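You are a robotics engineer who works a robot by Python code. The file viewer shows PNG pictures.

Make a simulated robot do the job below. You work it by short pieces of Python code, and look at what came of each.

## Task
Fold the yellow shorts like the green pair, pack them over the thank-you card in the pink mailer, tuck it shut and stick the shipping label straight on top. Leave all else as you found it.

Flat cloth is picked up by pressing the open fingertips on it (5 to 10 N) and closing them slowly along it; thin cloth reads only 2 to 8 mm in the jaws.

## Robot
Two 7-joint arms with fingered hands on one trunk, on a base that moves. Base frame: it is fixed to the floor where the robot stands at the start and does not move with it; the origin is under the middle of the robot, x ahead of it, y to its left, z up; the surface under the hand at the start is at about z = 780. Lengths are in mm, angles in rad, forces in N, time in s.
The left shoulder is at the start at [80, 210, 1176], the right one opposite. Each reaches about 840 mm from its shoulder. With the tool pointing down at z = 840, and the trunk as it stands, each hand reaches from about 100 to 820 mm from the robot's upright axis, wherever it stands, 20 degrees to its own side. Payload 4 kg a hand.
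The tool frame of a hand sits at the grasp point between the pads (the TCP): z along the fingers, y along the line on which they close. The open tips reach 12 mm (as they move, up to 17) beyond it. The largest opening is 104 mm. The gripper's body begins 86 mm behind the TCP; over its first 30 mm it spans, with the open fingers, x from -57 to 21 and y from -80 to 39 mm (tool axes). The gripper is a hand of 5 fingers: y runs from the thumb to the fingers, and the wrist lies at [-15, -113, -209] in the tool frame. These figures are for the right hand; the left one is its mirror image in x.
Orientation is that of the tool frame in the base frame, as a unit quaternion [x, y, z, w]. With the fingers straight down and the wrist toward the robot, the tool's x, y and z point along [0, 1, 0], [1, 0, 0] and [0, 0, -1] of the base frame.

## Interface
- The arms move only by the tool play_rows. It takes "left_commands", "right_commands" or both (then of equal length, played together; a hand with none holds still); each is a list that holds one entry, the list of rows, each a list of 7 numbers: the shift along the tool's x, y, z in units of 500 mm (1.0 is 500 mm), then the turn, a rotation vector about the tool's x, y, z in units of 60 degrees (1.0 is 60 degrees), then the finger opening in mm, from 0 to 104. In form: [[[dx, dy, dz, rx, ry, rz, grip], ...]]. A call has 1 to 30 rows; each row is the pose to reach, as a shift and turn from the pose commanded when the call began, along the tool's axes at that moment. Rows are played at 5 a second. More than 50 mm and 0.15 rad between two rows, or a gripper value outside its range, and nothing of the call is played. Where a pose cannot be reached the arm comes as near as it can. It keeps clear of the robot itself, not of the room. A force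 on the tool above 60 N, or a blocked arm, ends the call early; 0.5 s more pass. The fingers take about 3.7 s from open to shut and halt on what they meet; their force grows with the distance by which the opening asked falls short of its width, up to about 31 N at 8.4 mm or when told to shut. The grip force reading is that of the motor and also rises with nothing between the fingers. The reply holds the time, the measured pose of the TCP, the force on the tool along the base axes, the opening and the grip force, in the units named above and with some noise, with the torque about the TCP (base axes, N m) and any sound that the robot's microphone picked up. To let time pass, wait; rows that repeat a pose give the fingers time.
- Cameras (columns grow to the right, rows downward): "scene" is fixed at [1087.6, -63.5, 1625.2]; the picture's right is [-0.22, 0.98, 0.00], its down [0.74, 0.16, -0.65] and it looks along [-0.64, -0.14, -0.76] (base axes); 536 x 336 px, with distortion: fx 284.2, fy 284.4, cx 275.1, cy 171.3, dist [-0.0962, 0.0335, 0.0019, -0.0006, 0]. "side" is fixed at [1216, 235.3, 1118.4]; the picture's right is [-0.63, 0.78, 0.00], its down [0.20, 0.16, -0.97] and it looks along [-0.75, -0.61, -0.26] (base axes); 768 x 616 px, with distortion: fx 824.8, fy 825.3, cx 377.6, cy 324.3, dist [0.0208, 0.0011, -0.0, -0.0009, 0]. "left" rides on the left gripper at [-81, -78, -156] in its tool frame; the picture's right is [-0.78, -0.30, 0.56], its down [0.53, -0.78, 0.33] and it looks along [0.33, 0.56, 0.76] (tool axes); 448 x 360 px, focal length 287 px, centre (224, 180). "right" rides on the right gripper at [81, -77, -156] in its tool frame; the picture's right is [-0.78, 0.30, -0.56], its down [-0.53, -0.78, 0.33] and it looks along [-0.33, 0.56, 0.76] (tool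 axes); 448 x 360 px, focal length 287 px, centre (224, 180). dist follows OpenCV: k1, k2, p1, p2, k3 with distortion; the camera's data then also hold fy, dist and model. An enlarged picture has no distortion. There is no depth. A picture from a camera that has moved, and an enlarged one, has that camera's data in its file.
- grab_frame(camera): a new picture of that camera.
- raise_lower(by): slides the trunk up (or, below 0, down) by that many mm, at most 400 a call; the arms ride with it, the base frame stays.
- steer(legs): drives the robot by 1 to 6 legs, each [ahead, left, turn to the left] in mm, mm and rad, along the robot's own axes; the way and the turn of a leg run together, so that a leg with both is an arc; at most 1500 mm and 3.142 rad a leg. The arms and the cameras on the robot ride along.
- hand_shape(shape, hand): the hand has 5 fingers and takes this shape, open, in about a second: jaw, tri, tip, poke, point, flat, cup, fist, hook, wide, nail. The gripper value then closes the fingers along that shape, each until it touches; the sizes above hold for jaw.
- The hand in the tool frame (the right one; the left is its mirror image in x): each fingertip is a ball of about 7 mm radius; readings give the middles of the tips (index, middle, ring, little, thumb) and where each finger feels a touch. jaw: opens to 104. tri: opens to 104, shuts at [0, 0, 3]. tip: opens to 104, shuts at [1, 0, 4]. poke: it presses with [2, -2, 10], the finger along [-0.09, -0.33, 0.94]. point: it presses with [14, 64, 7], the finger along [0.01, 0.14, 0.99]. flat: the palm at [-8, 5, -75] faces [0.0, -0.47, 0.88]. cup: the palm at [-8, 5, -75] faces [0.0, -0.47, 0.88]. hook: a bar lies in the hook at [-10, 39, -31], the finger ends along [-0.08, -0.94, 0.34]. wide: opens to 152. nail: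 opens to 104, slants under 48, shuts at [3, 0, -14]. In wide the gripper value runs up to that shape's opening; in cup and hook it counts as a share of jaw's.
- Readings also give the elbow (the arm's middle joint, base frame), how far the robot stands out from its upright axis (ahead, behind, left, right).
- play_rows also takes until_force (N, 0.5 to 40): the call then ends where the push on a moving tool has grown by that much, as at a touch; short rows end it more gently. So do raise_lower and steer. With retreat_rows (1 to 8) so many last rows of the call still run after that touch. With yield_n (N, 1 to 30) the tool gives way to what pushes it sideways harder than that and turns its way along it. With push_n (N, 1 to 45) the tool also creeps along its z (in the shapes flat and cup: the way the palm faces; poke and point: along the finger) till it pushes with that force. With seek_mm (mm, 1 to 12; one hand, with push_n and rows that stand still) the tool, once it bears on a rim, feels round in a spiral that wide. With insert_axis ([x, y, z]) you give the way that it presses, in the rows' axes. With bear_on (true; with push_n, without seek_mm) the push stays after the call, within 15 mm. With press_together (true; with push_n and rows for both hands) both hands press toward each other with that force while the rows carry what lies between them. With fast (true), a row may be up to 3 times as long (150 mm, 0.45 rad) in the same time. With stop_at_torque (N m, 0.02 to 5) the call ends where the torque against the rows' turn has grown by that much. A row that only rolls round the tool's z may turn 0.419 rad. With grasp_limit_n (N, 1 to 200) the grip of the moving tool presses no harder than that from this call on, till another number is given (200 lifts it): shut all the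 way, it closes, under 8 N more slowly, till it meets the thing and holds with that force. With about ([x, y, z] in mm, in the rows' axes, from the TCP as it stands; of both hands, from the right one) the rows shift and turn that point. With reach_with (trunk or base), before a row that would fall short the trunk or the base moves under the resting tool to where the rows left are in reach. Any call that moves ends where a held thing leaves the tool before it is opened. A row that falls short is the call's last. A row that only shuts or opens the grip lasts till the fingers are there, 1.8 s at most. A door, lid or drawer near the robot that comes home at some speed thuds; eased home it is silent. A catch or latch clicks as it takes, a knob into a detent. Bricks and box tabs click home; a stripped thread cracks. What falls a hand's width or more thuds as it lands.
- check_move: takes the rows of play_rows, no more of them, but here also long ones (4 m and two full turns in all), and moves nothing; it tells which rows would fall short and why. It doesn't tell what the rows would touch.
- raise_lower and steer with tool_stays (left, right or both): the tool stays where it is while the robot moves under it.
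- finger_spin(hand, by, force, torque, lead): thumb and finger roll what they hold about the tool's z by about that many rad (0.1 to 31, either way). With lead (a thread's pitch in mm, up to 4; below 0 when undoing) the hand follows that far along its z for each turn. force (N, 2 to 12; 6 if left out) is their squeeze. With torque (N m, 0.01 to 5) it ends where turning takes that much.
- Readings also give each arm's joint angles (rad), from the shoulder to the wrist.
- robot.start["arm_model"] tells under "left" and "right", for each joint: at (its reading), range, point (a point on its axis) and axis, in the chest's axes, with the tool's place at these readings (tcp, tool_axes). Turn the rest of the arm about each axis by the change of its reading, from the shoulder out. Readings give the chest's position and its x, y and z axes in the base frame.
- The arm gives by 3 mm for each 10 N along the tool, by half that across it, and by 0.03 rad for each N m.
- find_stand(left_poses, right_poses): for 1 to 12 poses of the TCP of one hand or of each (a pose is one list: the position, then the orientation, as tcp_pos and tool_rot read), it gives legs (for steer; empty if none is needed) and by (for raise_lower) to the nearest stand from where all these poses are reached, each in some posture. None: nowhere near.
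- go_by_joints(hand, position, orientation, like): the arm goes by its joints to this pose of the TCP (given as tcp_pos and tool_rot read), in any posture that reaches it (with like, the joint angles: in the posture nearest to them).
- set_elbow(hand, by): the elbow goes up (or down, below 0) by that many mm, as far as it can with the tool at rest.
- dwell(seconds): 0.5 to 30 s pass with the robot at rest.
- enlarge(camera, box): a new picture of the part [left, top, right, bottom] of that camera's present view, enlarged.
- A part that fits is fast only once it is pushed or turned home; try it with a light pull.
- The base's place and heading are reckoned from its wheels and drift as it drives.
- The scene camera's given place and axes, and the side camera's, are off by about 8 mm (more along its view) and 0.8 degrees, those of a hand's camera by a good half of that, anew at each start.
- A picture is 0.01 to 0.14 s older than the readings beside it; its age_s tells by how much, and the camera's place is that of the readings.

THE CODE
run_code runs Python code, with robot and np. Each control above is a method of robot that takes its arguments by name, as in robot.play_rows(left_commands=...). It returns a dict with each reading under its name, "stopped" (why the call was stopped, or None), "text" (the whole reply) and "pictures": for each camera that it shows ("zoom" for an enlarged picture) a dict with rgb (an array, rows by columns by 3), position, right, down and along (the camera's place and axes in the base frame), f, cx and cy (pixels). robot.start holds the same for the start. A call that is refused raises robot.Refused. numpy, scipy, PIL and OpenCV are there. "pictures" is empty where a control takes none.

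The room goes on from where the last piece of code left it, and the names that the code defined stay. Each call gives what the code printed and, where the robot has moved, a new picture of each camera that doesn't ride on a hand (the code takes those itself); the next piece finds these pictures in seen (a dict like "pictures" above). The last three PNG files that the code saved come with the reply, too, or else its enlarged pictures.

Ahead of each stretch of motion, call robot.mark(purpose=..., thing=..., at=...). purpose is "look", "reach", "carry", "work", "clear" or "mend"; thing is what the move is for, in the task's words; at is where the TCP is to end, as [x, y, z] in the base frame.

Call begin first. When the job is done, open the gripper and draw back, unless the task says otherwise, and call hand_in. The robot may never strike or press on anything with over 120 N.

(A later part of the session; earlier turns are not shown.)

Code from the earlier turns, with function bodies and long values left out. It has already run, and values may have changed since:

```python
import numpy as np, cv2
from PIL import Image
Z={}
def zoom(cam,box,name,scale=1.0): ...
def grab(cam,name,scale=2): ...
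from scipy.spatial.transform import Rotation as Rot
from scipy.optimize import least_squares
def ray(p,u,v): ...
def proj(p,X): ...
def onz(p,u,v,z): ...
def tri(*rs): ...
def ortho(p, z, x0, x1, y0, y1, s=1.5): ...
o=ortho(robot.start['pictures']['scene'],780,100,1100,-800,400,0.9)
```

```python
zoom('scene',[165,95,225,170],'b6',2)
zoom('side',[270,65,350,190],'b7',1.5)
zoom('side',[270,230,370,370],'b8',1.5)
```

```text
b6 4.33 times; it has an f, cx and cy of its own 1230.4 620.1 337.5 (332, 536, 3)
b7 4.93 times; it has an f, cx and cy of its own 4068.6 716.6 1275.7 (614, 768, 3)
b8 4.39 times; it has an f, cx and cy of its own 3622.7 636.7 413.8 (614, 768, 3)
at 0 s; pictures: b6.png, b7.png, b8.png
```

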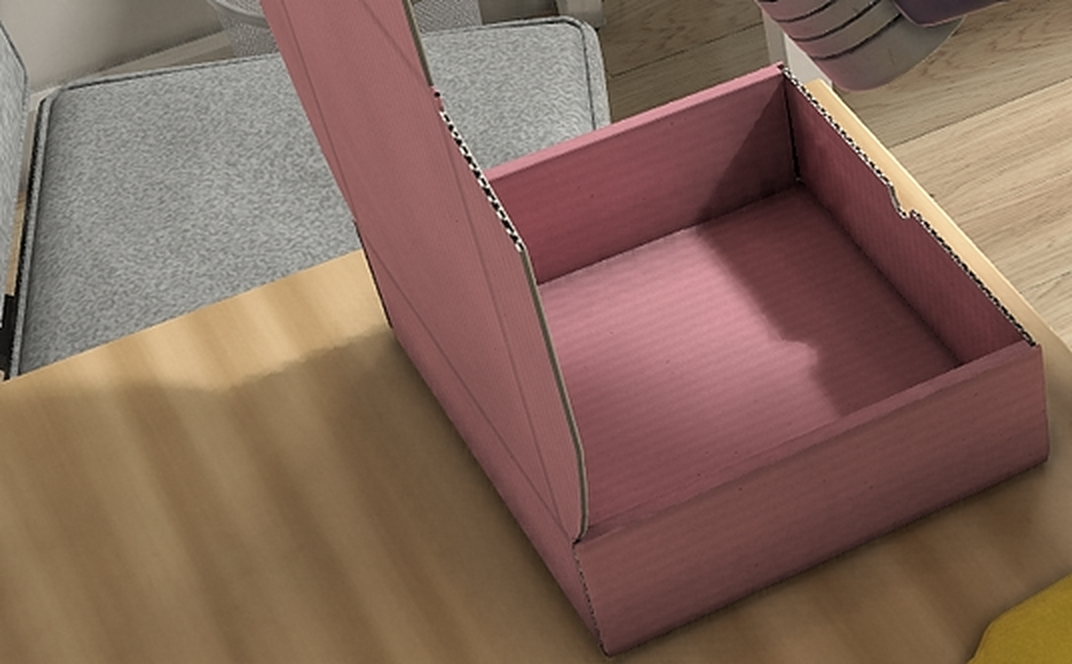

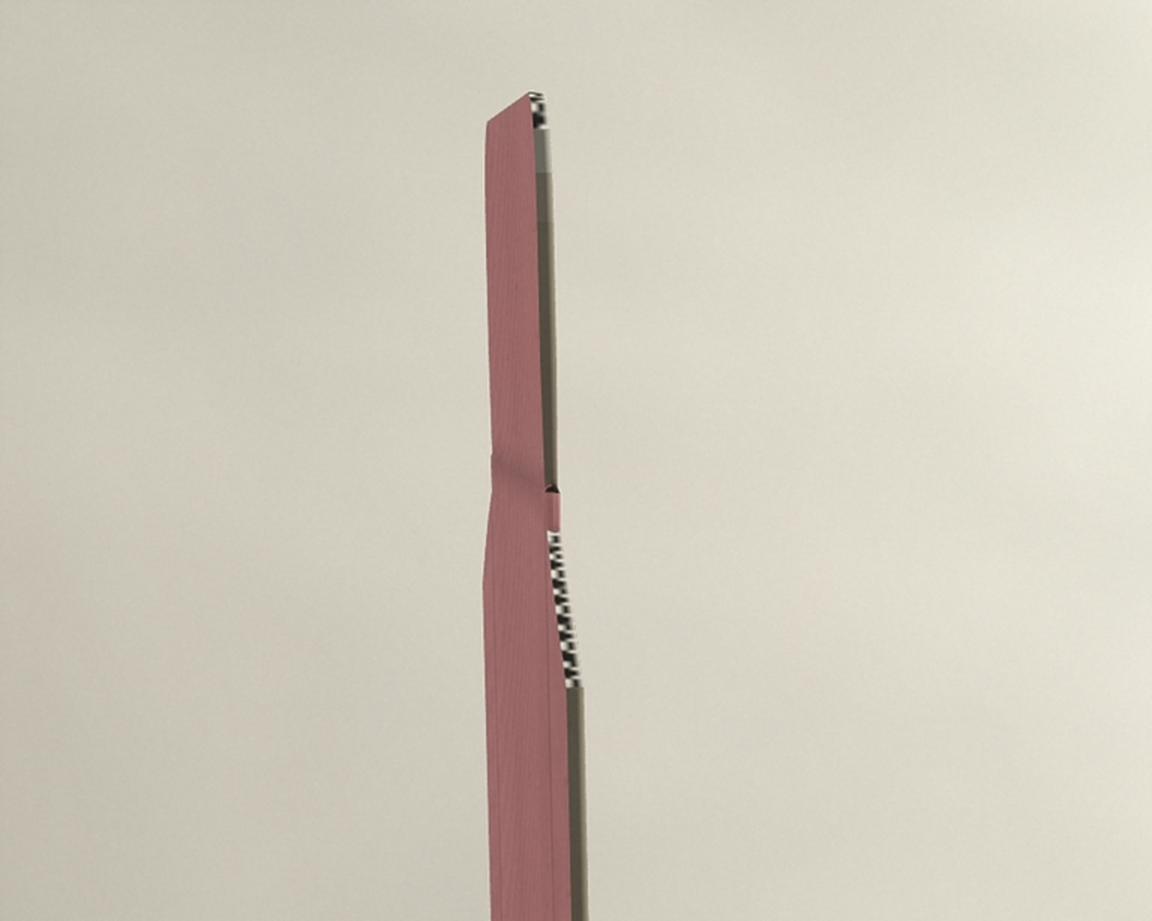

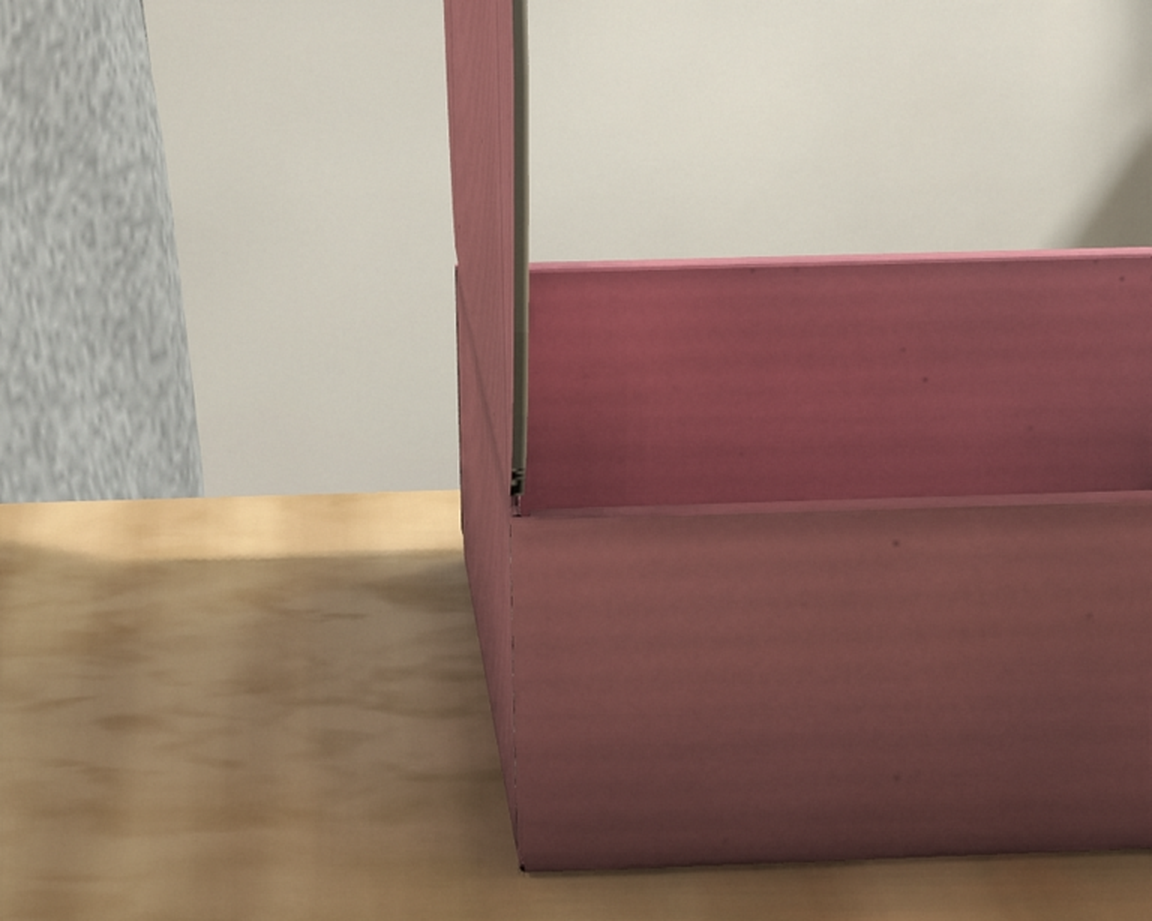

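```python
SC={'g1':2,'y1':2,'b1':2,'c1':2,'l1':2,'b3':2,'b4':2,'b6':2,'L0':2,'R0':2,'Lc':2,'Rl':2,'Ry':2,'g2':1.5,'b2':1.5,'l2':1.5,'c2':1.5,'b5':1.5,'b7':1.5,'b8':1.5}
CAM={'g1':0,'y1':0,'b1':0,'c1':0,'l1':0,'b3':0,'b4':0,'b6':0,'L0':2,'R0':3,'Lc':2,'Rl':3,'Ry':3,'g2':1,'b2':1,'l2':1,'c2':1,'b5':1,'b7':1,'b8':1}
obs={
'cA':[('c1',466,556),('c2',452,640),('Lc',274,152)],
'cB':[('c1',193,253),('c2',184,272),('Lc',612,75),('Ry',447,109)],
'cC':[('c1',393,100),('c2',636,226),('Lc',571,296),('Ry',304,98)],
'cD':[('c1',669,385),('c2',975,578),('Lc',226,342)],
'lTL':[('l1',393,426),('l2',264,326),('Rl',597,256)],
'lTR':[('l1',368,192),('l2',457,177),('Rl',662,500)],
'lBR':[('l1',723,100),('l2',1006,216),('Rl',353,380)],
'lBL':[('l1',770,322),('l2',872,376),('Rl',296,110)],
'bNBb':[('b6',608,655),('b8',522,870)],
'bNFb':[('b3',751,622),('b5',773,812)],
'bNFt':[('b3',744,465),('b5',792,410)],
'bFFt':[('b3',388,78),('b5',483,128)],
'bNBt':[('b6',577,543),('b8',514,515)],
'notch':[('b3',558,289),('b5',607,312)],
'wingN':[('b4',666,643),('b7',567,687)],
'flapN':[('b4',574,472),('b7',546,490)],
'yHemL':[('y1',884,460),('c2',993,306),('Lc',568,553),('Ry',139,141)],
'tabC':[('c1',893,280),('Lc',177,632)],
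}
def corr(p,x):
    q=dict(p);R=Rot.from_rotvec(x[3:6]).as_matrix()
    q['position']=np.array(p['position'])+x[:3]
    for k in('right','down','along'): q[k]=R@np.array(p[k])
    return q
names=list(obs)
X0=np.array([tri(*[ray(Z[n],u/SC[n],v/SC[n]) for n,u,v in obs[k]])[0] for k in names])
for k in names: print(k,*tri(*[ray(Z[n],u/SC[n],v/SC[n]) for n,u,v in obs[k]]))
def res(x):
    C=x[:24].reshape(4,6);P=x[24:].reshape(-1,3);r=[]
    for i,k in enumerate(names):
        for n,u,v in obs[k]:
            r+=list((proj(corr(Z[n],C[CAM[n]]),P[i])[0]*SC[n]-[u,v])/2.0)
    for c,s in zip(C,[1,1,.55,.55]):
        r+=list(c[:3]/(6*s))+list(c[3:]/(0.009*s))
    g=lambda k:P[names.index(k)]
    for a,b in [('cA','cB'),('cA','cC'),('cA','cD'),('lTL','lTR'),('lBL','lBR'),('bNBb','bNFb'),('bNFt','bFFt'),('bNFt','bNBt'),('bNBb','tabC')]:
        r.append((g(a)[2]-g(b)[2])/0.7)
    r.append((g('bNBb')[2]-780)/3)
    return np.array(r)
s=least_squares(res,np.r_[np.zeros(24),X0.ravel()],x_scale=np.r_[np.tile([1,1,1,.001,.001,.001],4),np.ones(X0.size)])
CC=s.x[:24].reshape(4,6);PP=dict(zip(names,s.x[24:].reshape(-1,3)))
print(s.cost);print(CC[:,:3],np.degrees(CC[:,3:]).round(2))
for k in names:print(k,PP[k])
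```

```text
cA [756.2  15.8 810. ] [7.8 5.4 9.3]
cB [694.6 -60.5 813.6] [10.9  6.9  7.6  6.8]
cC [637.8 -14.2 814.1] [10.4  7.5  6.6  7.7]
cD [699.9  61.9 810.5] [7.1 4.9 8.6]
lTL [ 880.2 -325.2  860.3] [9.4 8.3 4.8]
lTR [ 813.7 -362.5  859.1] [8.8 7.8 4.1]
lBR [ 759.1 -263.2  858.1] [8.4 7.  5. ]
lBL [ 825.5 -225.7  859.2] [9.  7.7 5.6]
bNBb [ 428.5 -511.4  773.6] [6.1 6.1]
bNFb [ 259.7 -347.8  773.7] [4. 4.]
bNFt [ 261.2 -345.4  850.3] [4.3 4.3]
bFFt [  75.7 -540.   849.6] [5.1 5.1]
bNBt [ 431.1 -508.8  850.9] [6.3 6.3]
notch [ 172.4 -442.3  839.2] [5.5 5.5]
wingN [ 471.  -469.1 1052.5] [5.4 5.4]
flapN [ 423.2 -518.  1081.9] [6. 6.]
yHemL [584.1  23.  790.7] [10.1  7.4  6.3  7.6]
tabC [638.6 125.  784.6] [6.8 6.8]
15.741830787897637
[[ 6.5  4.9  3.1]
 [-5.8  3.   0.4]
 [-3.8 -0.8  3.7]
 [ 3.6 -1.5 -6.6]] [[ 0.4 -0.  -0.1]
 [-0.   0.1 -0.4]
 [ 0.  -0.1 -0.3]
 [-0.   0.4  0.1]]
cA [757.5  21.6 813.2]
cB [692.2 -56.9 812.9]
cC [636.2 -10.5 813.1]
cD [701.7  68.  813.3]
lTL [ 876.3 -319.6  856.3]
lTR [ 809.6 -356.1  856. ]
lBR [ 755.1 -256.9  855.3]
lBL [ 821.7 -220.1  855.6]
bNBb [ 436.6 -492.   781.5]
bNFb [ 269.7 -330.   781.7]
bNFt [ 269.8 -328.8  856.4]
bFFt [  86.3 -519.8  856. ]
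bNBt [ 437.8 -491.   856.6]
notch [ 181.9 -424.4  845.3]
wingN [ 474.3 -454.7 1054.4]
flapN [ 426.3 -503.7 1083.3]
yHemL [583.2  27.  790. ]
tabC [642.5 131.4 781.4]
at 0 s; pictures: none, as the robot has not moved
```

```python
def fix(p,c): return corr(p,CC[c])
TH=np.radians(-44.0)
eU=np.array([np.cos(TH),np.sin(TH),0]);eV=np.array([-np.sin(TH),np.cos(TH),0]);eZ=np.array([0,0,1.])
RT=np.stack([eU,eV,eZ],1)
def W(u,v=None,z=None):
    a=np.array(u,float) if v is None else np.array([u,v,z],float)
    return a@RT.T
def T(X): return np.array(X,float)@RT
def orthoT(p,z,u0,u1,v0,v1,s=2,grid=50):
    us=u1-(np.arange(int((u1-u0)*s))+.5)/s;vs=v1-(np.arange(int((v1-v0)*s))+.5)/s
    UU,VV=np.meshgrid(us,vs,indexing='ij')
    P=W(np.stack([UU.ravel(),VV.ravel(),np.full(UU.size,z)],1))
    uv=(proj(p,P)-0.5).astype(np.float32)
    o=cv2.remap(p['rgb'],uv[:,0].reshape(UU.shape),uv[:,1].reshape(UU.shape),cv2.INTER_CUBIC).copy()
    if grid:
        g=o.copy()
        for u in range(int(np.ceil(u0/grid))*grid,int(u1),grid):
            y=int((u1-u)*s);cv2.line(g,(0,y),(o.shape[1],y),(0,255,255),1);cv2.putText(o,str(u),(2,y-2),0,.45,(0,0,255),1);cv2.putText(g,str(u),(2,y-2),0,.45,(0,0,255),1)
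        for v in range(int(np.ceil(v0/grid))*grid,int(v1),grid):
            x=int((v1-v)*s);cv2.line(g,(x,0),(x,o.shape[0]),(0,255,255),1);cv2.putText(o,str(v),(x+2,12),0,.45,(0,0,255),1);cv2.putText(g,str(v),(x+2,12),0,.45,(0,0,255),1)
        o=cv2.addWeighted(o,.65,g,.35,0)
    return o
for k in names:print(k,T(PP[k]))
Image.fromarray(orthoT(fix(Z['g1'],0),795,720,980,-20,260,3.5)).save('og.png')
Image.fromarray(orthoT(fix(Z['y1'],0),788,340,760,-20,560,1.9)).save('oy.png')
p=zoom('scene',[100,100,380,336],'all')
Image.fromarray(orthoT(fix(p,0),781,250,1050,-450,650,1.0,100)).save('oa.png')
```

```text
cA [529.9 541.7 813.2]
cB [537.4 439.9 812.9]
cC [464.9 434.4 813.1]
cD [457.5 536.3 813.3]
lTL [852.3 378.8 856.3]
lTR [829.7 306.3 856. ]
lBR [721.6 339.7 855.3]
lBL [744.  412.5 855.6]
bNBb [655.8 -50.6 781.5]
bNFb [423.2 -50.1 781.7]
bNFt [422.5 -49.1 856.4]
bFFt [ 423.2 -314.   856. ]
bNBt [656.  -49.1 856.6]
notch [ 425.7 -178.9  845.3]
wingN [ 657.     2.4 1054.4]
flapN [ 656.5  -66.2 1083.3]
yHemL [400.7 424.6 790. ]
tabC [370.9 540.8 781.4]
all 1.34 times; it has an f, cx and cy of its own 380.9 318.4 99.6 (332, 536, 3)
at 0 s; pictures: oy.png, all.png, oa.png
```

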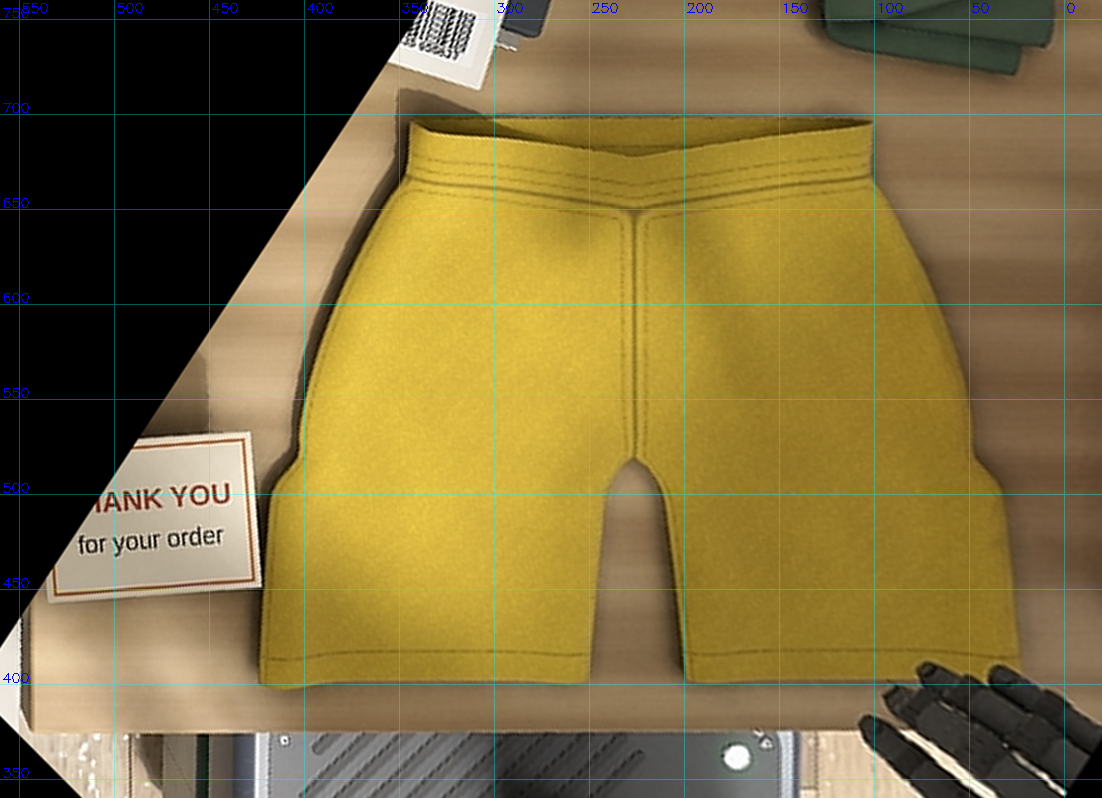

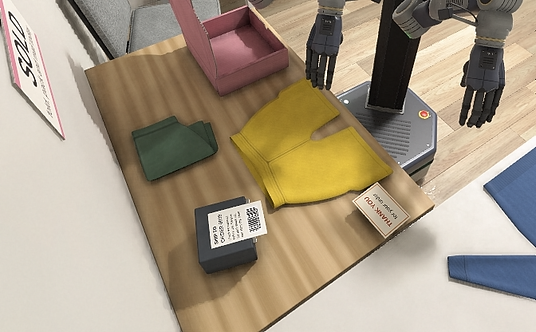

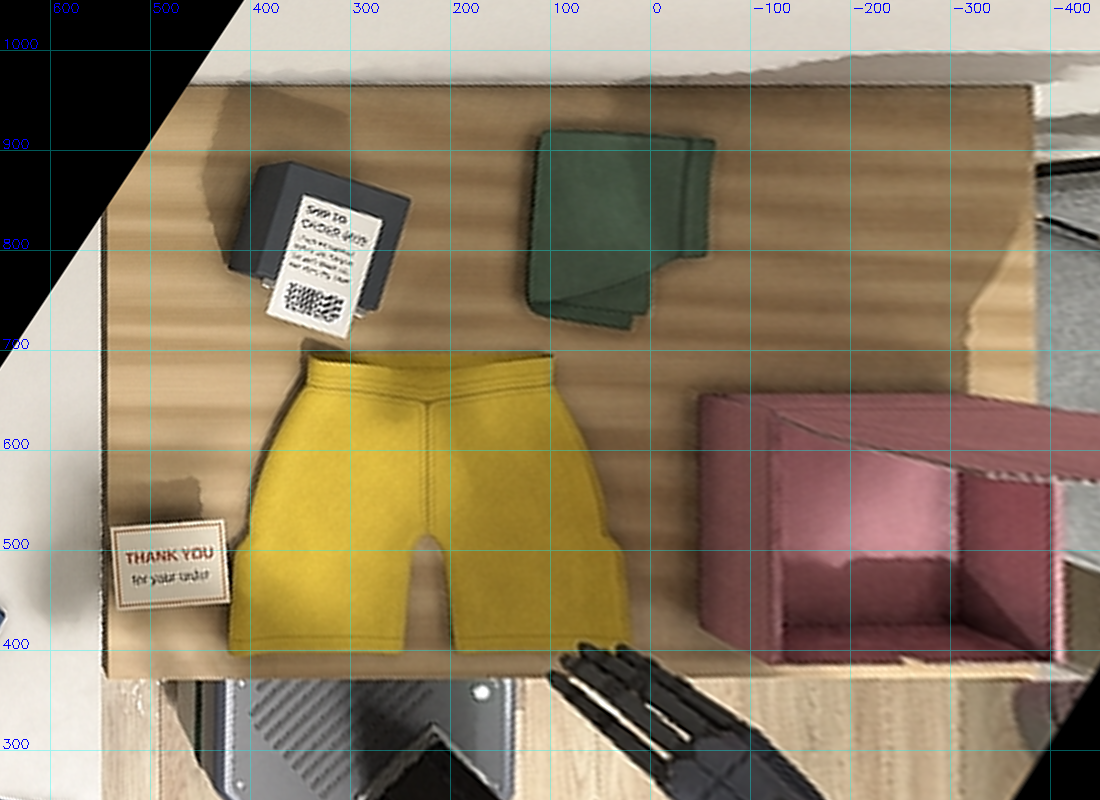

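View /workdir/runs/start0/og.png

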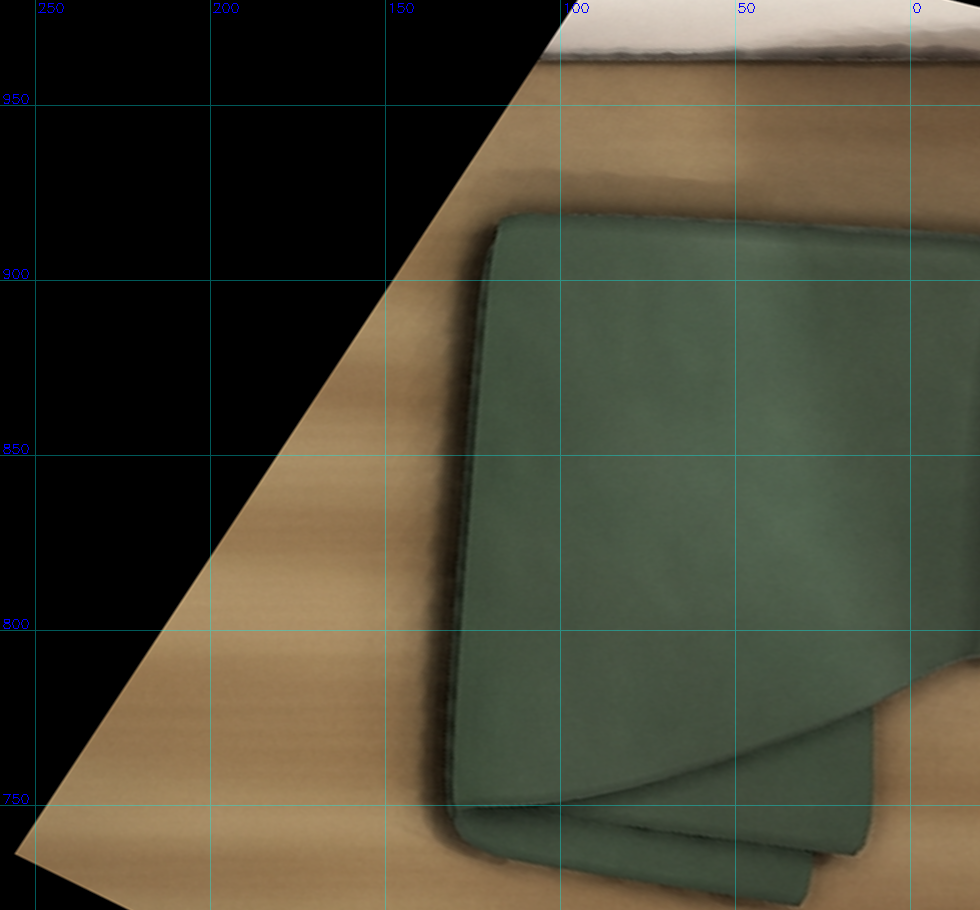

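```python
S=robot.start
def pose(h,r=None):
    r=r or S
    return np.array(r[h+'_tcp_pos'],float),Rot.from_quat(r[h+'_tool_rot'])
def tips(h,r=None):
    r=r or S
    p,R=pose(h,r);return p+R.apply(np.array(r[h+'_fingertips']))
def overlay(p,pts,name,scale=2,rad=7):
    im=cv2.resize(p['rgb'],None,fx=scale,fy=scale,interpolation=cv2.INTER_CUBIC)
    for X in pts:
        uv=proj(p,X)[0]*scale;d=(X-p['position'])@p['along']
        cv2.circle(im,(int(uv[0]),int(uv[1])),max(2,int(rad*p['f']*scale/d)),(0,255,0),1)
    if name: Image.fromarray(im).save(name+'.png')
    return im
p1=robot.enlarge(camera='side',box=[460,190,590,295])['pictures']['zoom']
p2=robot.enlarge(camera='scene',box=[240,115,320,170])['pictures']['zoom']
p3=robot.enlarge(camera='scene',box=[355,140,435,196])['pictures']['zoom']
a=overlay(fix(p1,1),tips('right'),'t1',1.4)
b=overlay(fix(p2,0),tips('right'),None,1.5);c=overlay(fix(p3,0),tips('left'),None,1.5)
Image.fromarray(np.vstack([b,c])).save('t2.png')
def tp(*ob): 
    X,e=tri(*[ray(fix(Z[n],CAM[n]),u/SC[n],v/SC[n]) for n,u,v in ob]);return T(X),e
print('disp FR bottom',tp(('l2',895,506),('Rl',250,645)))
print('disp FL bottom',tp(('l2',672,797),('Rl',181,280),('l1',702,503)))
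print('disp FR top',tp(('l1',614,75),('l2',876,174),('Rl',465,492)))
print('bar R',tp(('l1',645,87),('l2',907,187),('Rl',433,456)))
# lid plane
p=fix(Z['b1'],0)
vs=60-(np.arange(960)+.5)/2;zs=1180-(np.arange(820)+.5)/2
ZZ,VV=np.meshgrid(zs,vs,indexing='ij')
uv=(proj(p,W(np.stack([np.full(ZZ.size,657.5),VV.ravel(),ZZ.ravel()],1)))-.5).astype(np.float32)
o=cv2.remap(p['rgb'],uv[:,0].reshape(ZZ.shape),uv[:,1].reshape(ZZ.shape),cv2.INTER_CUBIC).copy()
for v in range(-400,60,50): cv2.line(o,(int((60-v)*2),0),(int((60-v)*2),20),(0,0,255));cv2.putText(o,str(v),(int((60-v)*2),32),0,.45,(0,0,255))
for z in range(800,1180,50): cv2.line(o,(0,int((1180-z)*2)),(20,int((1180-z)*2)),(0,0,255));cv2.putText(o,str(z),(22,int((1180-z)*2)),0,.45,(0,0,255))
Image.fromarray(o).save('lid.png')
```

```text
disp FR bottom (array([747.3, 310. , 781.7]), array([0.3, 0.3]))
disp FL bottom (array([782.2, 421.2, 781.3]), array([0.9, 1.2, 1.3]))
disp FR top (array([747.4, 311.6, 854.3]), array([0.6, 0.4, 0.4]))
bar R (array([740.9, 321. , 854.6]), array([0.6, 0.6, 0.5]))
at 0 s; pictures: t1.png, t2.png, lid.png
```

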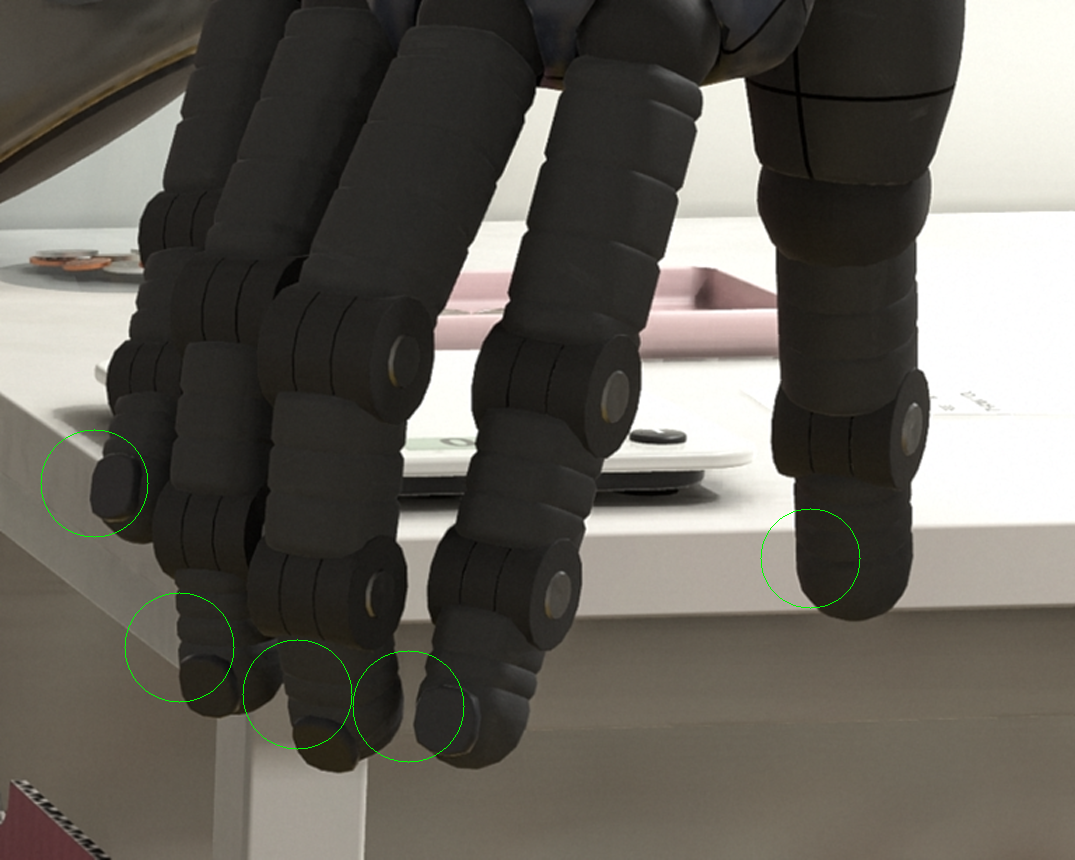

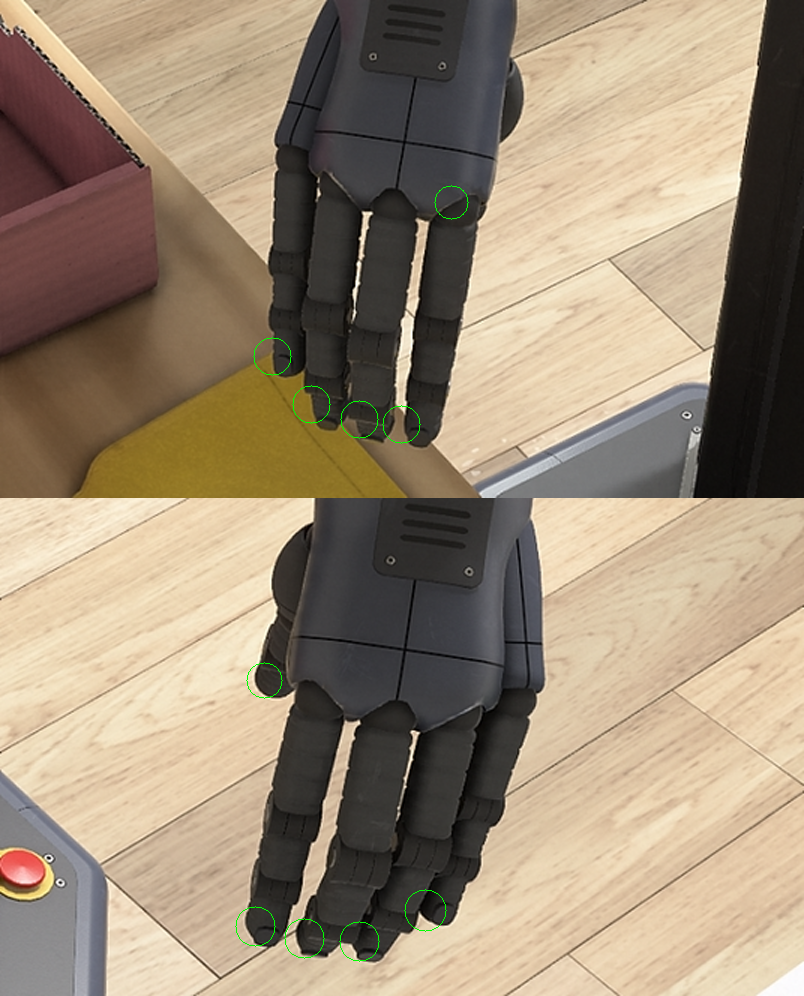

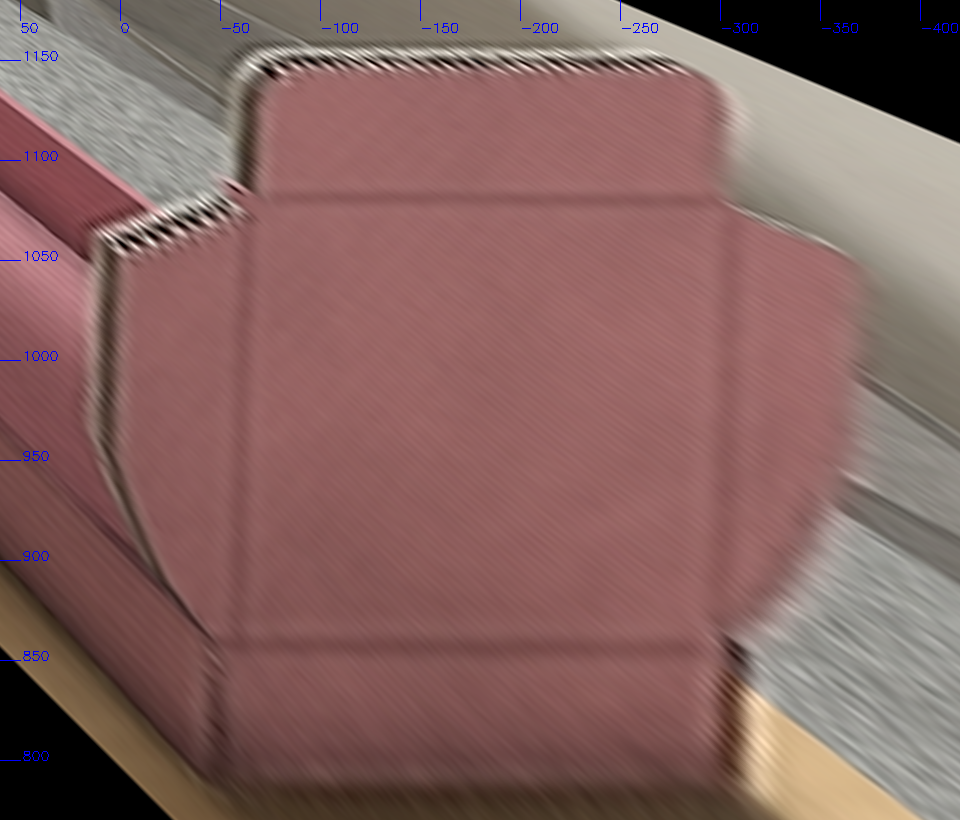

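```python
Z['t1']=p1;Z['t2']=p2;Z['t3']=p3;SC.update(t1=1.4,t2=1.5,t3=1.5);CAM.update(t1=1,t2=0,t3=0)
known=[]
for X,uv in zip(tips('right'),[(472,715),(346,716),(228,665),(135,495),(853,562)]):known.append(('t1',X,uv,10))
for X,uv in zip(tips('right'),[(422,428),(374,423),(326,412),(288,360)]):known.append(('t2',X,uv,4))
for X,uv in zip(tips('left'),[(265,430),(318,440),(366,446),(440,412),(272,182)]):known.append(('t3',X,uv,4))
def res2(x):
    r=list(res(x));C=x[:24].reshape(4,6)
    for n,X,uv,sg in known: r+=list((proj(corr(Z[n],C[CAM[n]]),X)[0]*SC[n]-uv)/sg)
    return np.array(r)
s2=least_squares(res2,s.x,x_scale=np.r_[np.tile([1,1,1,.001,.001,.001],4),np.ones(X0.size)])
CC0=CC.copy();CC=s2.x[:24].reshape(4,6);PP0=PP;PP=dict(zip(names,s2.x[24:].reshape(-1,3)))
print(s2.cost);print(CC[:,:3],np.degrees(CC[:,3:]).round(2))
for k in names:print(k,T(PP[k]),T(PP[k])-T(PP0[k]))
print(res2(s2.x)[-28:])
# arm model
AM=S['arm_model']
def fk(h,q):
    m=AM[h];R=np.eye(3);t=np.zeros(3);pts=[]
    for i in range(7):
        p=R@np.array(m['point'][i])+t;a=R@np.array(m['axis'][i]);pts.append(p)
        Ri=Rot.from_rotvec(a/np.linalg.norm(a)*(q[i]-m['at'][i])).as_matrix()
        R=Ri@R;t=Ri@(t-p)+p
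    return R@np.array(m['tcp'])+t,R@np.array(m['tool_axes']).T,np.array(pts)
for h in('left','right'):
    p,R,pts=fk(h,S[h+'_joint angles']);print(p+S['chest position'],pts+S['chest position'])
```

```text
25.807228126888404
[[10.8  2.6  7.8]
 [-1.4 -0.   2. ]
 [-3.2 -4.5  4.9]
 [ 4.3 -5.5 -5.6]] [[ 0.2 -0.  -0. ]
 [-0.1  0.1 -0.4]
 [-0.1 -0.2 -0.3]
 [-0.1  0.3 -0. ]]
cA [535.  540.  813.5] [ 5.1 -1.8  0.3]
cB [542.6 437.6 813.3] [ 5.2 -2.3  0.4]
cC [469.8 432.1 813.5] [ 4.9 -2.3  0.3]
cD [462.2 534.5 813.5] [ 4.8 -1.8  0.3]
lTL [859.2 376.4 857.2] [ 6.8 -2.4  0.9]
lTR [836.5 303.5 856.9] [ 6.8 -2.8  0.9]
lBR [727.7 337.1 856. ] [ 6.1 -2.6  0.8]
lBL [750.2 410.2 856.3] [ 6.2 -2.3  0.7]
bNBb [662.  -56.8 781.6] [ 6.2 -6.2  0.1]
bNFb [428.  -56.  781.8] [ 4.8 -6.   0. ]
bNFt [427.2 -54.9 856.9] [ 4.7 -5.8  0.5]
bFFt [ 427.9 -322.3  856.5] [ 4.8 -8.3  0.5]
bNBt [662.1 -55.1 857.2] [ 6.1 -6.   0.6]
notch [ 430.5 -186.   845.7] [ 4.8 -7.1  0.4]
wingN [ 662.9   -2.7 1056.3] [ 5.8 -5.1  1.9]
flapN [ 662.4  -71.8 1085.4] [ 5.8 -5.7  2.1]
yHemL [405.4 422.2 790.2] [ 4.6 -2.4  0.2]
tabC [375.4 538.9 781.4] [ 4.5 -2.   0.1]
[-1.8  0.4 -0.3 -0.9 -0.4 -0.5  0.5  0.2 -0.1  0.9 -1.2 -0.3  0.4 -0.1  0.6 -1.1  0.4 -0.   0.5 -0.2 -0.5  0.3  1.  -0.5 -0.9  0.3  0.8  0.8]
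[472.9 148.  967.9] [[  79.9  210.1 1246.2]
 [  80.   210.  1176.2]
 [ 118.7  153.  1118.3]
 [ 191.1   15.8  975.4]
 [ 234.1   69.5 1045.2]
 [ 358.7  163.4 1176.8]
 [ 401.   163.2 1121. ]]
[ 420.9 -175.9  953.8] [[  79.9 -209.9 1246.6]
 [  80.  -210.  1176.6]
 [ 122.3 -273.7 1129.1]
 [ 203.4 -431.3 1014.8]
 [ 224.  -350.3 1066.1]
 [ 306.4 -190.5 1162.4]
 [ 348.8 -190.5 1106.7]]
at 0 s; pictures: none, as the robot has not moved
```

```python
R0T=np.array([[0,1,0],[1,0,0],[0,0,-1.]]).T
def RTool(yaw=0,pitch=0,roll=0):
    # table frame. yaw about z; pitch>0: fingers swing forward (along the hand's own heading); roll>0: fingers swing to the hand's left
    return (Rot.from_euler('z',yaw,degrees=True)*Rot.from_euler('y',-pitch,degrees=True)*Rot.from_euler('x',roll,degrees=True)).as_matrix()@R0T
def ik(h,p,R,stand,q0,elb=None,w=0.02):
    # p,R table frame; stand=(u,v,heading,zchest)
    Rs=Rot.from_euler('z',stand[2],degrees=True).as_matrix();o=np.array([stand[0],stand[1],stand[3]])+Rs@[2.6,-1.1,0]
    pc=Rs.T@(np.array(p)-o);Rc=Rs.T@R
    rg=np.array(AM[h]['range'])
    def f(q):
        a,b,pts=fk(h,q)
        r=list(a-pc)+list(300*Rot.from_matrix(b@Rc.T).as_rotvec())
        if elb is not None: r+=list(w*(pts[3]-Rs.T@(np.array(elb)-o)))
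        else: r+=list(0.5*(q-q0))
        return np.array(r)
    s=least_squares(f,np.clip(q0,rg[:,0]+.06,rg[:,1]-.06),bounds=(rg[:,0]+.05,rg[:,1]-.05))
    a,b,pts=fk(h,s.x)
    return s.x,np.linalg.norm(s.fun[:6]),pts@Rs.T+o
qL=np.array([0.3,1.0,-1.3,1.5,0.6,-1.2,0]);qR=np.array(S['right_joint angles'])
def best(h,p,R,stand,elb):
    rng=np.random.default_rng(0);rg=np.array(AM[h]['range']);out=[]
    for i in range(6):
        q,e,pts=ik(h,p,R,stand,rng.uniform(rg[:,0]*.7,rg[:,1]*.7),elb)
        out.append((e*50+np.linalg.norm(pts[3]-elb),q,e,pts))
    out.sort(key=lambda a:a[0]);return out[0][1:]
st=(90,80,0,1176)
np.set_printoptions(precision=2)
for h,p,R,el in [('left',(675,120,794),RTool(-90),(350,550,1000)),('left',(675,335,820),RTool(-90),(350,550,1000)),
 ('right',(440,40,794),RTool(90),(250,-400,1000)),('right',(440,410,820),RTool(90),(350,-200,1000)),
 ('right',(680,278,800),RTool(0),(350,-200,1000)),('left',(680,270,800),RTool(-10),(350,550,1000)),('left',(390,280,820),RTool(0),(200,550,1000)),
 ('left',(502,486,815),RTool(4),(250,550,1000)),('left',(540,-188,795),RTool(0),(300,200,1000)),('left',(590,-188,810),RTool(0),(300,200,1000))]:
    q,e,pts=best(h,p,R,st,np.array(el));print(h,p,'err',round(e,1),q,'elbow',pts[3].round(),'wrist',pts[5].round())
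```

```text
left (675, 120, 794) err 0.1 [ 0.24  1.13 -1.3   0.69 -1.42  1.18  1.82] elbow [ 427.  374. 1044.] wrist [ 690.  234. 1003.]
left (675, 335, 820) err 0.1 [ 0.58  1.18 -1.17  0.59 -1.47  1.5   1.47] elbow [ 390.  455. 1054.] wrist [ 690.  448. 1029.]
right (440, 40, 794) err 0.0 [ 0.92  0.91 -1.79  1.81  1.28 -1.03 -0.71] elbow [ 301. -331.  995.] wrist [ 455.  -73. 1003.]
right (440, 410, 820) err 0.1 [-0.62  1.05 -1.01  0.83  1.03 -0.95 -0.34] elbow [ 387.    4. 1017.] wrist [ 455.  296. 1029.]
right (680, 278, 800) err 0.2 [-0.63  1.16 -0.93  0.37  0.26 -1.05  1.13] elbow [ 399.   16. 1047.] wrist [ 566.  263. 1009.]
left (680, 270, 800) err 0.0 [ 0.81  1.06 -1.58  1.39  0.73 -0.9   0.57] elbow [ 337.  492. 1028.] wrist [ 571.  304. 1009.]
left (390, 280, 820) err 0.1 [-1.52 -1.1   0.68  2.4  -0.01 -1.17  1.24] elbow [ 144.  564. 1054.] wrist [ 277.  295. 1029.]
left (502, 486, 815) err 0.1 [-1.33 -1.02  1.36  1.83  0.87 -0.9   0.2 ] elbow [  90.  536. 1023.] wrist [ 388.  493. 1024.]
left (540, -188, 795) err 0.0 [-0.88  0.98 -0.6   0.64 -0.13 -1.34  1.31] elbow [333. 113. 996.] wrist [ 427. -173. 1004.]
left (590, -188, 810) err 0.1 [-0.89  1.1  -0.46  0.44 -0.19 -1.22  1.21] elbow [ 341.   95. 1023.] wrist [ 477. -173. 1019.]
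at 0 s; pictures: none, as the robot has not moved
```

```python
# hand camera mount corrections, kept in the tool frame
HC={}
for h,c in(('left',2),('right',3)):
    p,R=pose(h);HC[h]=np.r_[R.inv().apply(CC[c][:3]),R.inv().apply(CC[c][3:])]
d=W(92,78,0)[:2];th=TH
V=np.array([[np.sin(th)/th,-(1-np.cos(th))/th],[(1-np.cos(th))/th,np.sin(th)/th]])
a=np.linalg.solve(V,d);print(a)
robot.mark(purpose='reach',thing='yellow shorts',at=list(W(567,225,966)))
S=robot.steer(legs=[[float(a[0]),float(a[1]),float(th)]])
print(S['text'])
grab('left','L1');grab('right','R1')
```

```text
[117.38  38.8 ]
t: 2.5
left_tcp_pos: [565.4, -225.9, 966.2]
left_tool_rot: [0.918, 0.396, 0.001, -0.001]
left_contact_force: [0.3, 0.0, -0.6]
left_ft_torque: [-0.38, -0.1, -0.12]
left_grip_width: 103.7
left_gripper_force: 0.1
left_shape: jaw
left_fingertips: [[-5.5, 57.8, 3.4], [11.0, 58.4, 4.6], [27.5, 59.5, 0.0], [43.2, 57.0, -18.5], [-0.1, -59.3, 2.4]]
left_joint angles: [-0.977, 0.871, 1.021, 2.03, -0.649, -1.717, -0.482]
left_elbow: [269.0, -127.0, 975.0]
right_tcp_pos: [305.4, -426.0, 951.6]
right_tool_rot: [0.918, 0.397, 0.0, 0.0]
right_contact_force: [0.2, -1.9, -0.5]
right_ft_torque: [0.24, 0.02, 0.06]
right_grip_width: 103.7
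right_gripper_force: 0.1
right_shape: jaw
right_fingertips: [[4.8, 58.4, 3.1], [-10.6, 59.2, 3.5], [-28.1, 59.2, -0.3], [-43.0, 56.8, -19.4], [0.6, -59.5, 1.9]]
right_joint angles: [0.986, 1.012, -1.349, 2.234, 0.649, -1.705, 0.909]
right_elbow: [-28.0, -461.0, 1014.0]
trunk travel left (down, up): [-551.0, 289.0]
robot x, y, heading: [115.3, -11.7, -0.755]
stands out: [550.0, 270.0, 300.0, 500.0]
chest position: [120.3, -10.6, 1176.2]
chest axes: [[0.7281, -0.6855, -0.0018], [0.6855, 0.7281, 0.001], [0.0007, -0.002, 1.0]]
at 2 s; pictures: scene, side, L1.png, R1.png
```

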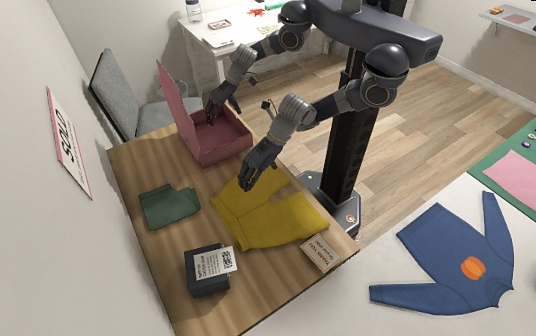

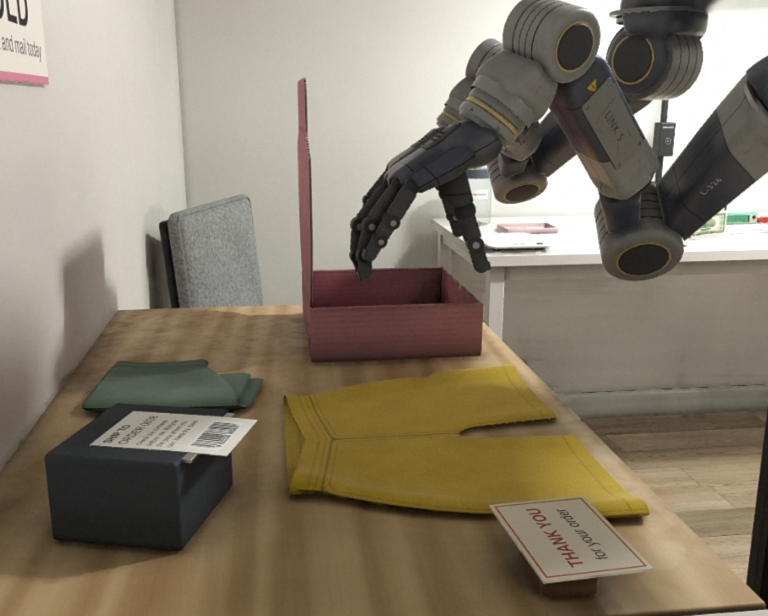

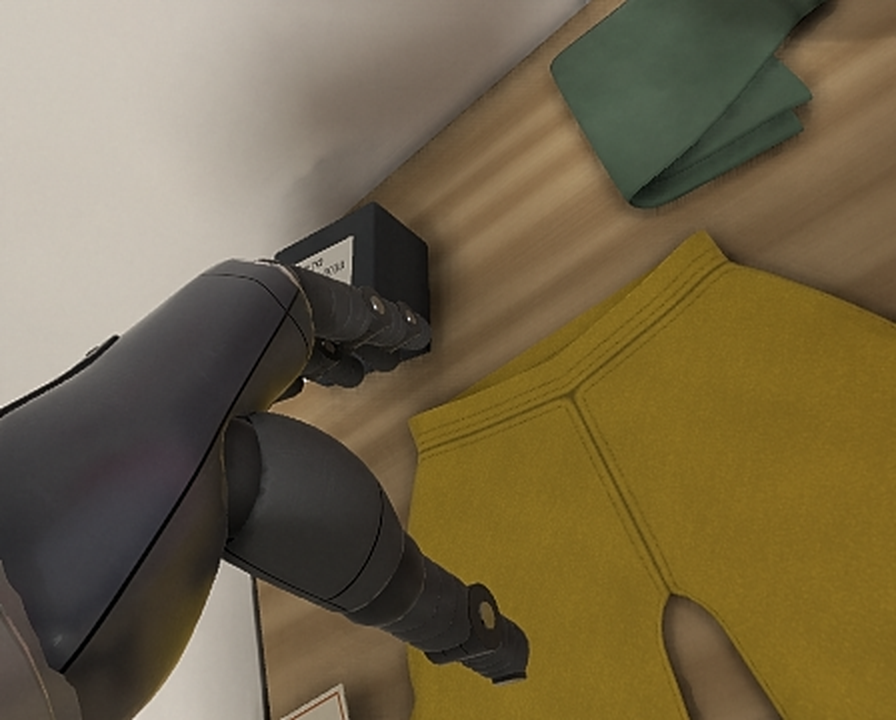

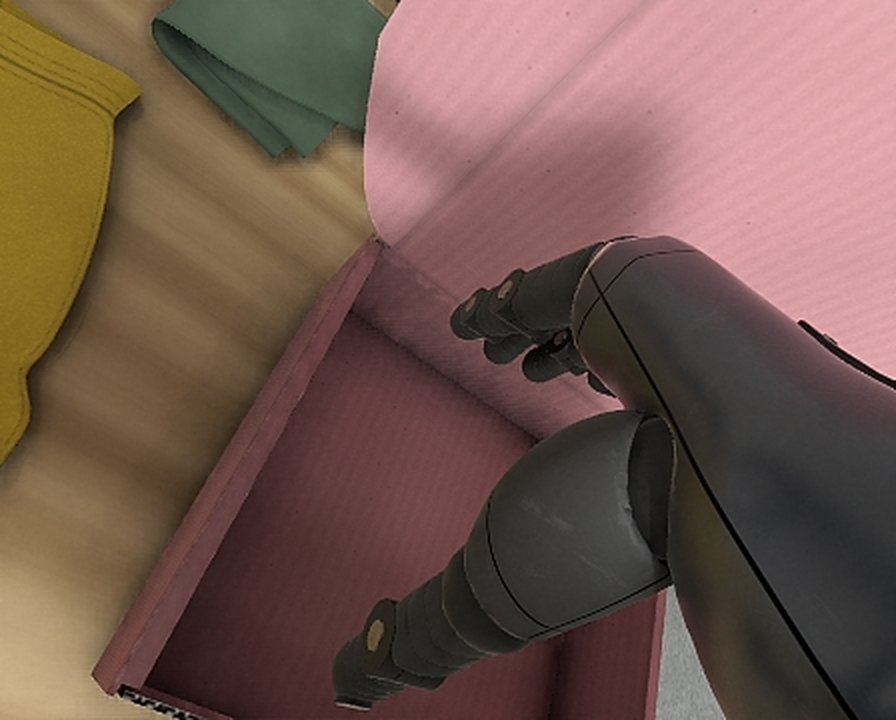

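```python
def zoomat(cam,X,half):
    p=robot.start['pictures'][cam];uv=proj(fix(p,{'scene':0,'side':1}[cam]),X)[0];H,Wd=p['rgb'].shape[:2]
    hw=half;hh=half*H/Wd
    x0=min(max(0,uv[0]-hw),Wd-2*hw);y0=min(max(0,uv[1]-hh),H-2*hh)
    return robot.enlarge(camera=cam,box=[int(x0),int(y0),int(x0+2*hw),int(y0+2*hh)])['pictures']['zoom']
Z['t4']=zoomat('side',pose('left')[0],85);Z['t5']=zoomat('scene',pose('left')[0],45);Z['t6']=zoomat('scene',pose('right')[0],45)
SC.update(t4=1.4,t5=1.5,t6=1.5,L1=2,R1=2);CAM.update(t4=1,t5=0,t6=0)
overlay(fix(Z['t4'],1),tips('left'),'t1',1.4)
b=overlay(fix(Z['t5'],0),tips('left'),None,1.5);c=overlay(fix(Z['t6'],0),tips('right'),None,1.5)
Image.fromarray(np.vstack([b,c])).save('t2.png')
def fixh(p,h,r=None):
    _,R=pose(h,r);return corr(p,np.r_[R.apply(HC[h][:3]),R.apply(HC[h][3:])])
a=overlay(fixh(Z['L1'],'left'),[PP[k] for k in names],None,1.5,2);b=overlay(fixh(Z['R1'],'right'),[PP[k] for k in names],None,1.5,2)
Image.fromarray(np.hstack([a,b])).save('t3.png')
```

```text
at 2 s; pictures: t1.png, t2.png, t3.png
```

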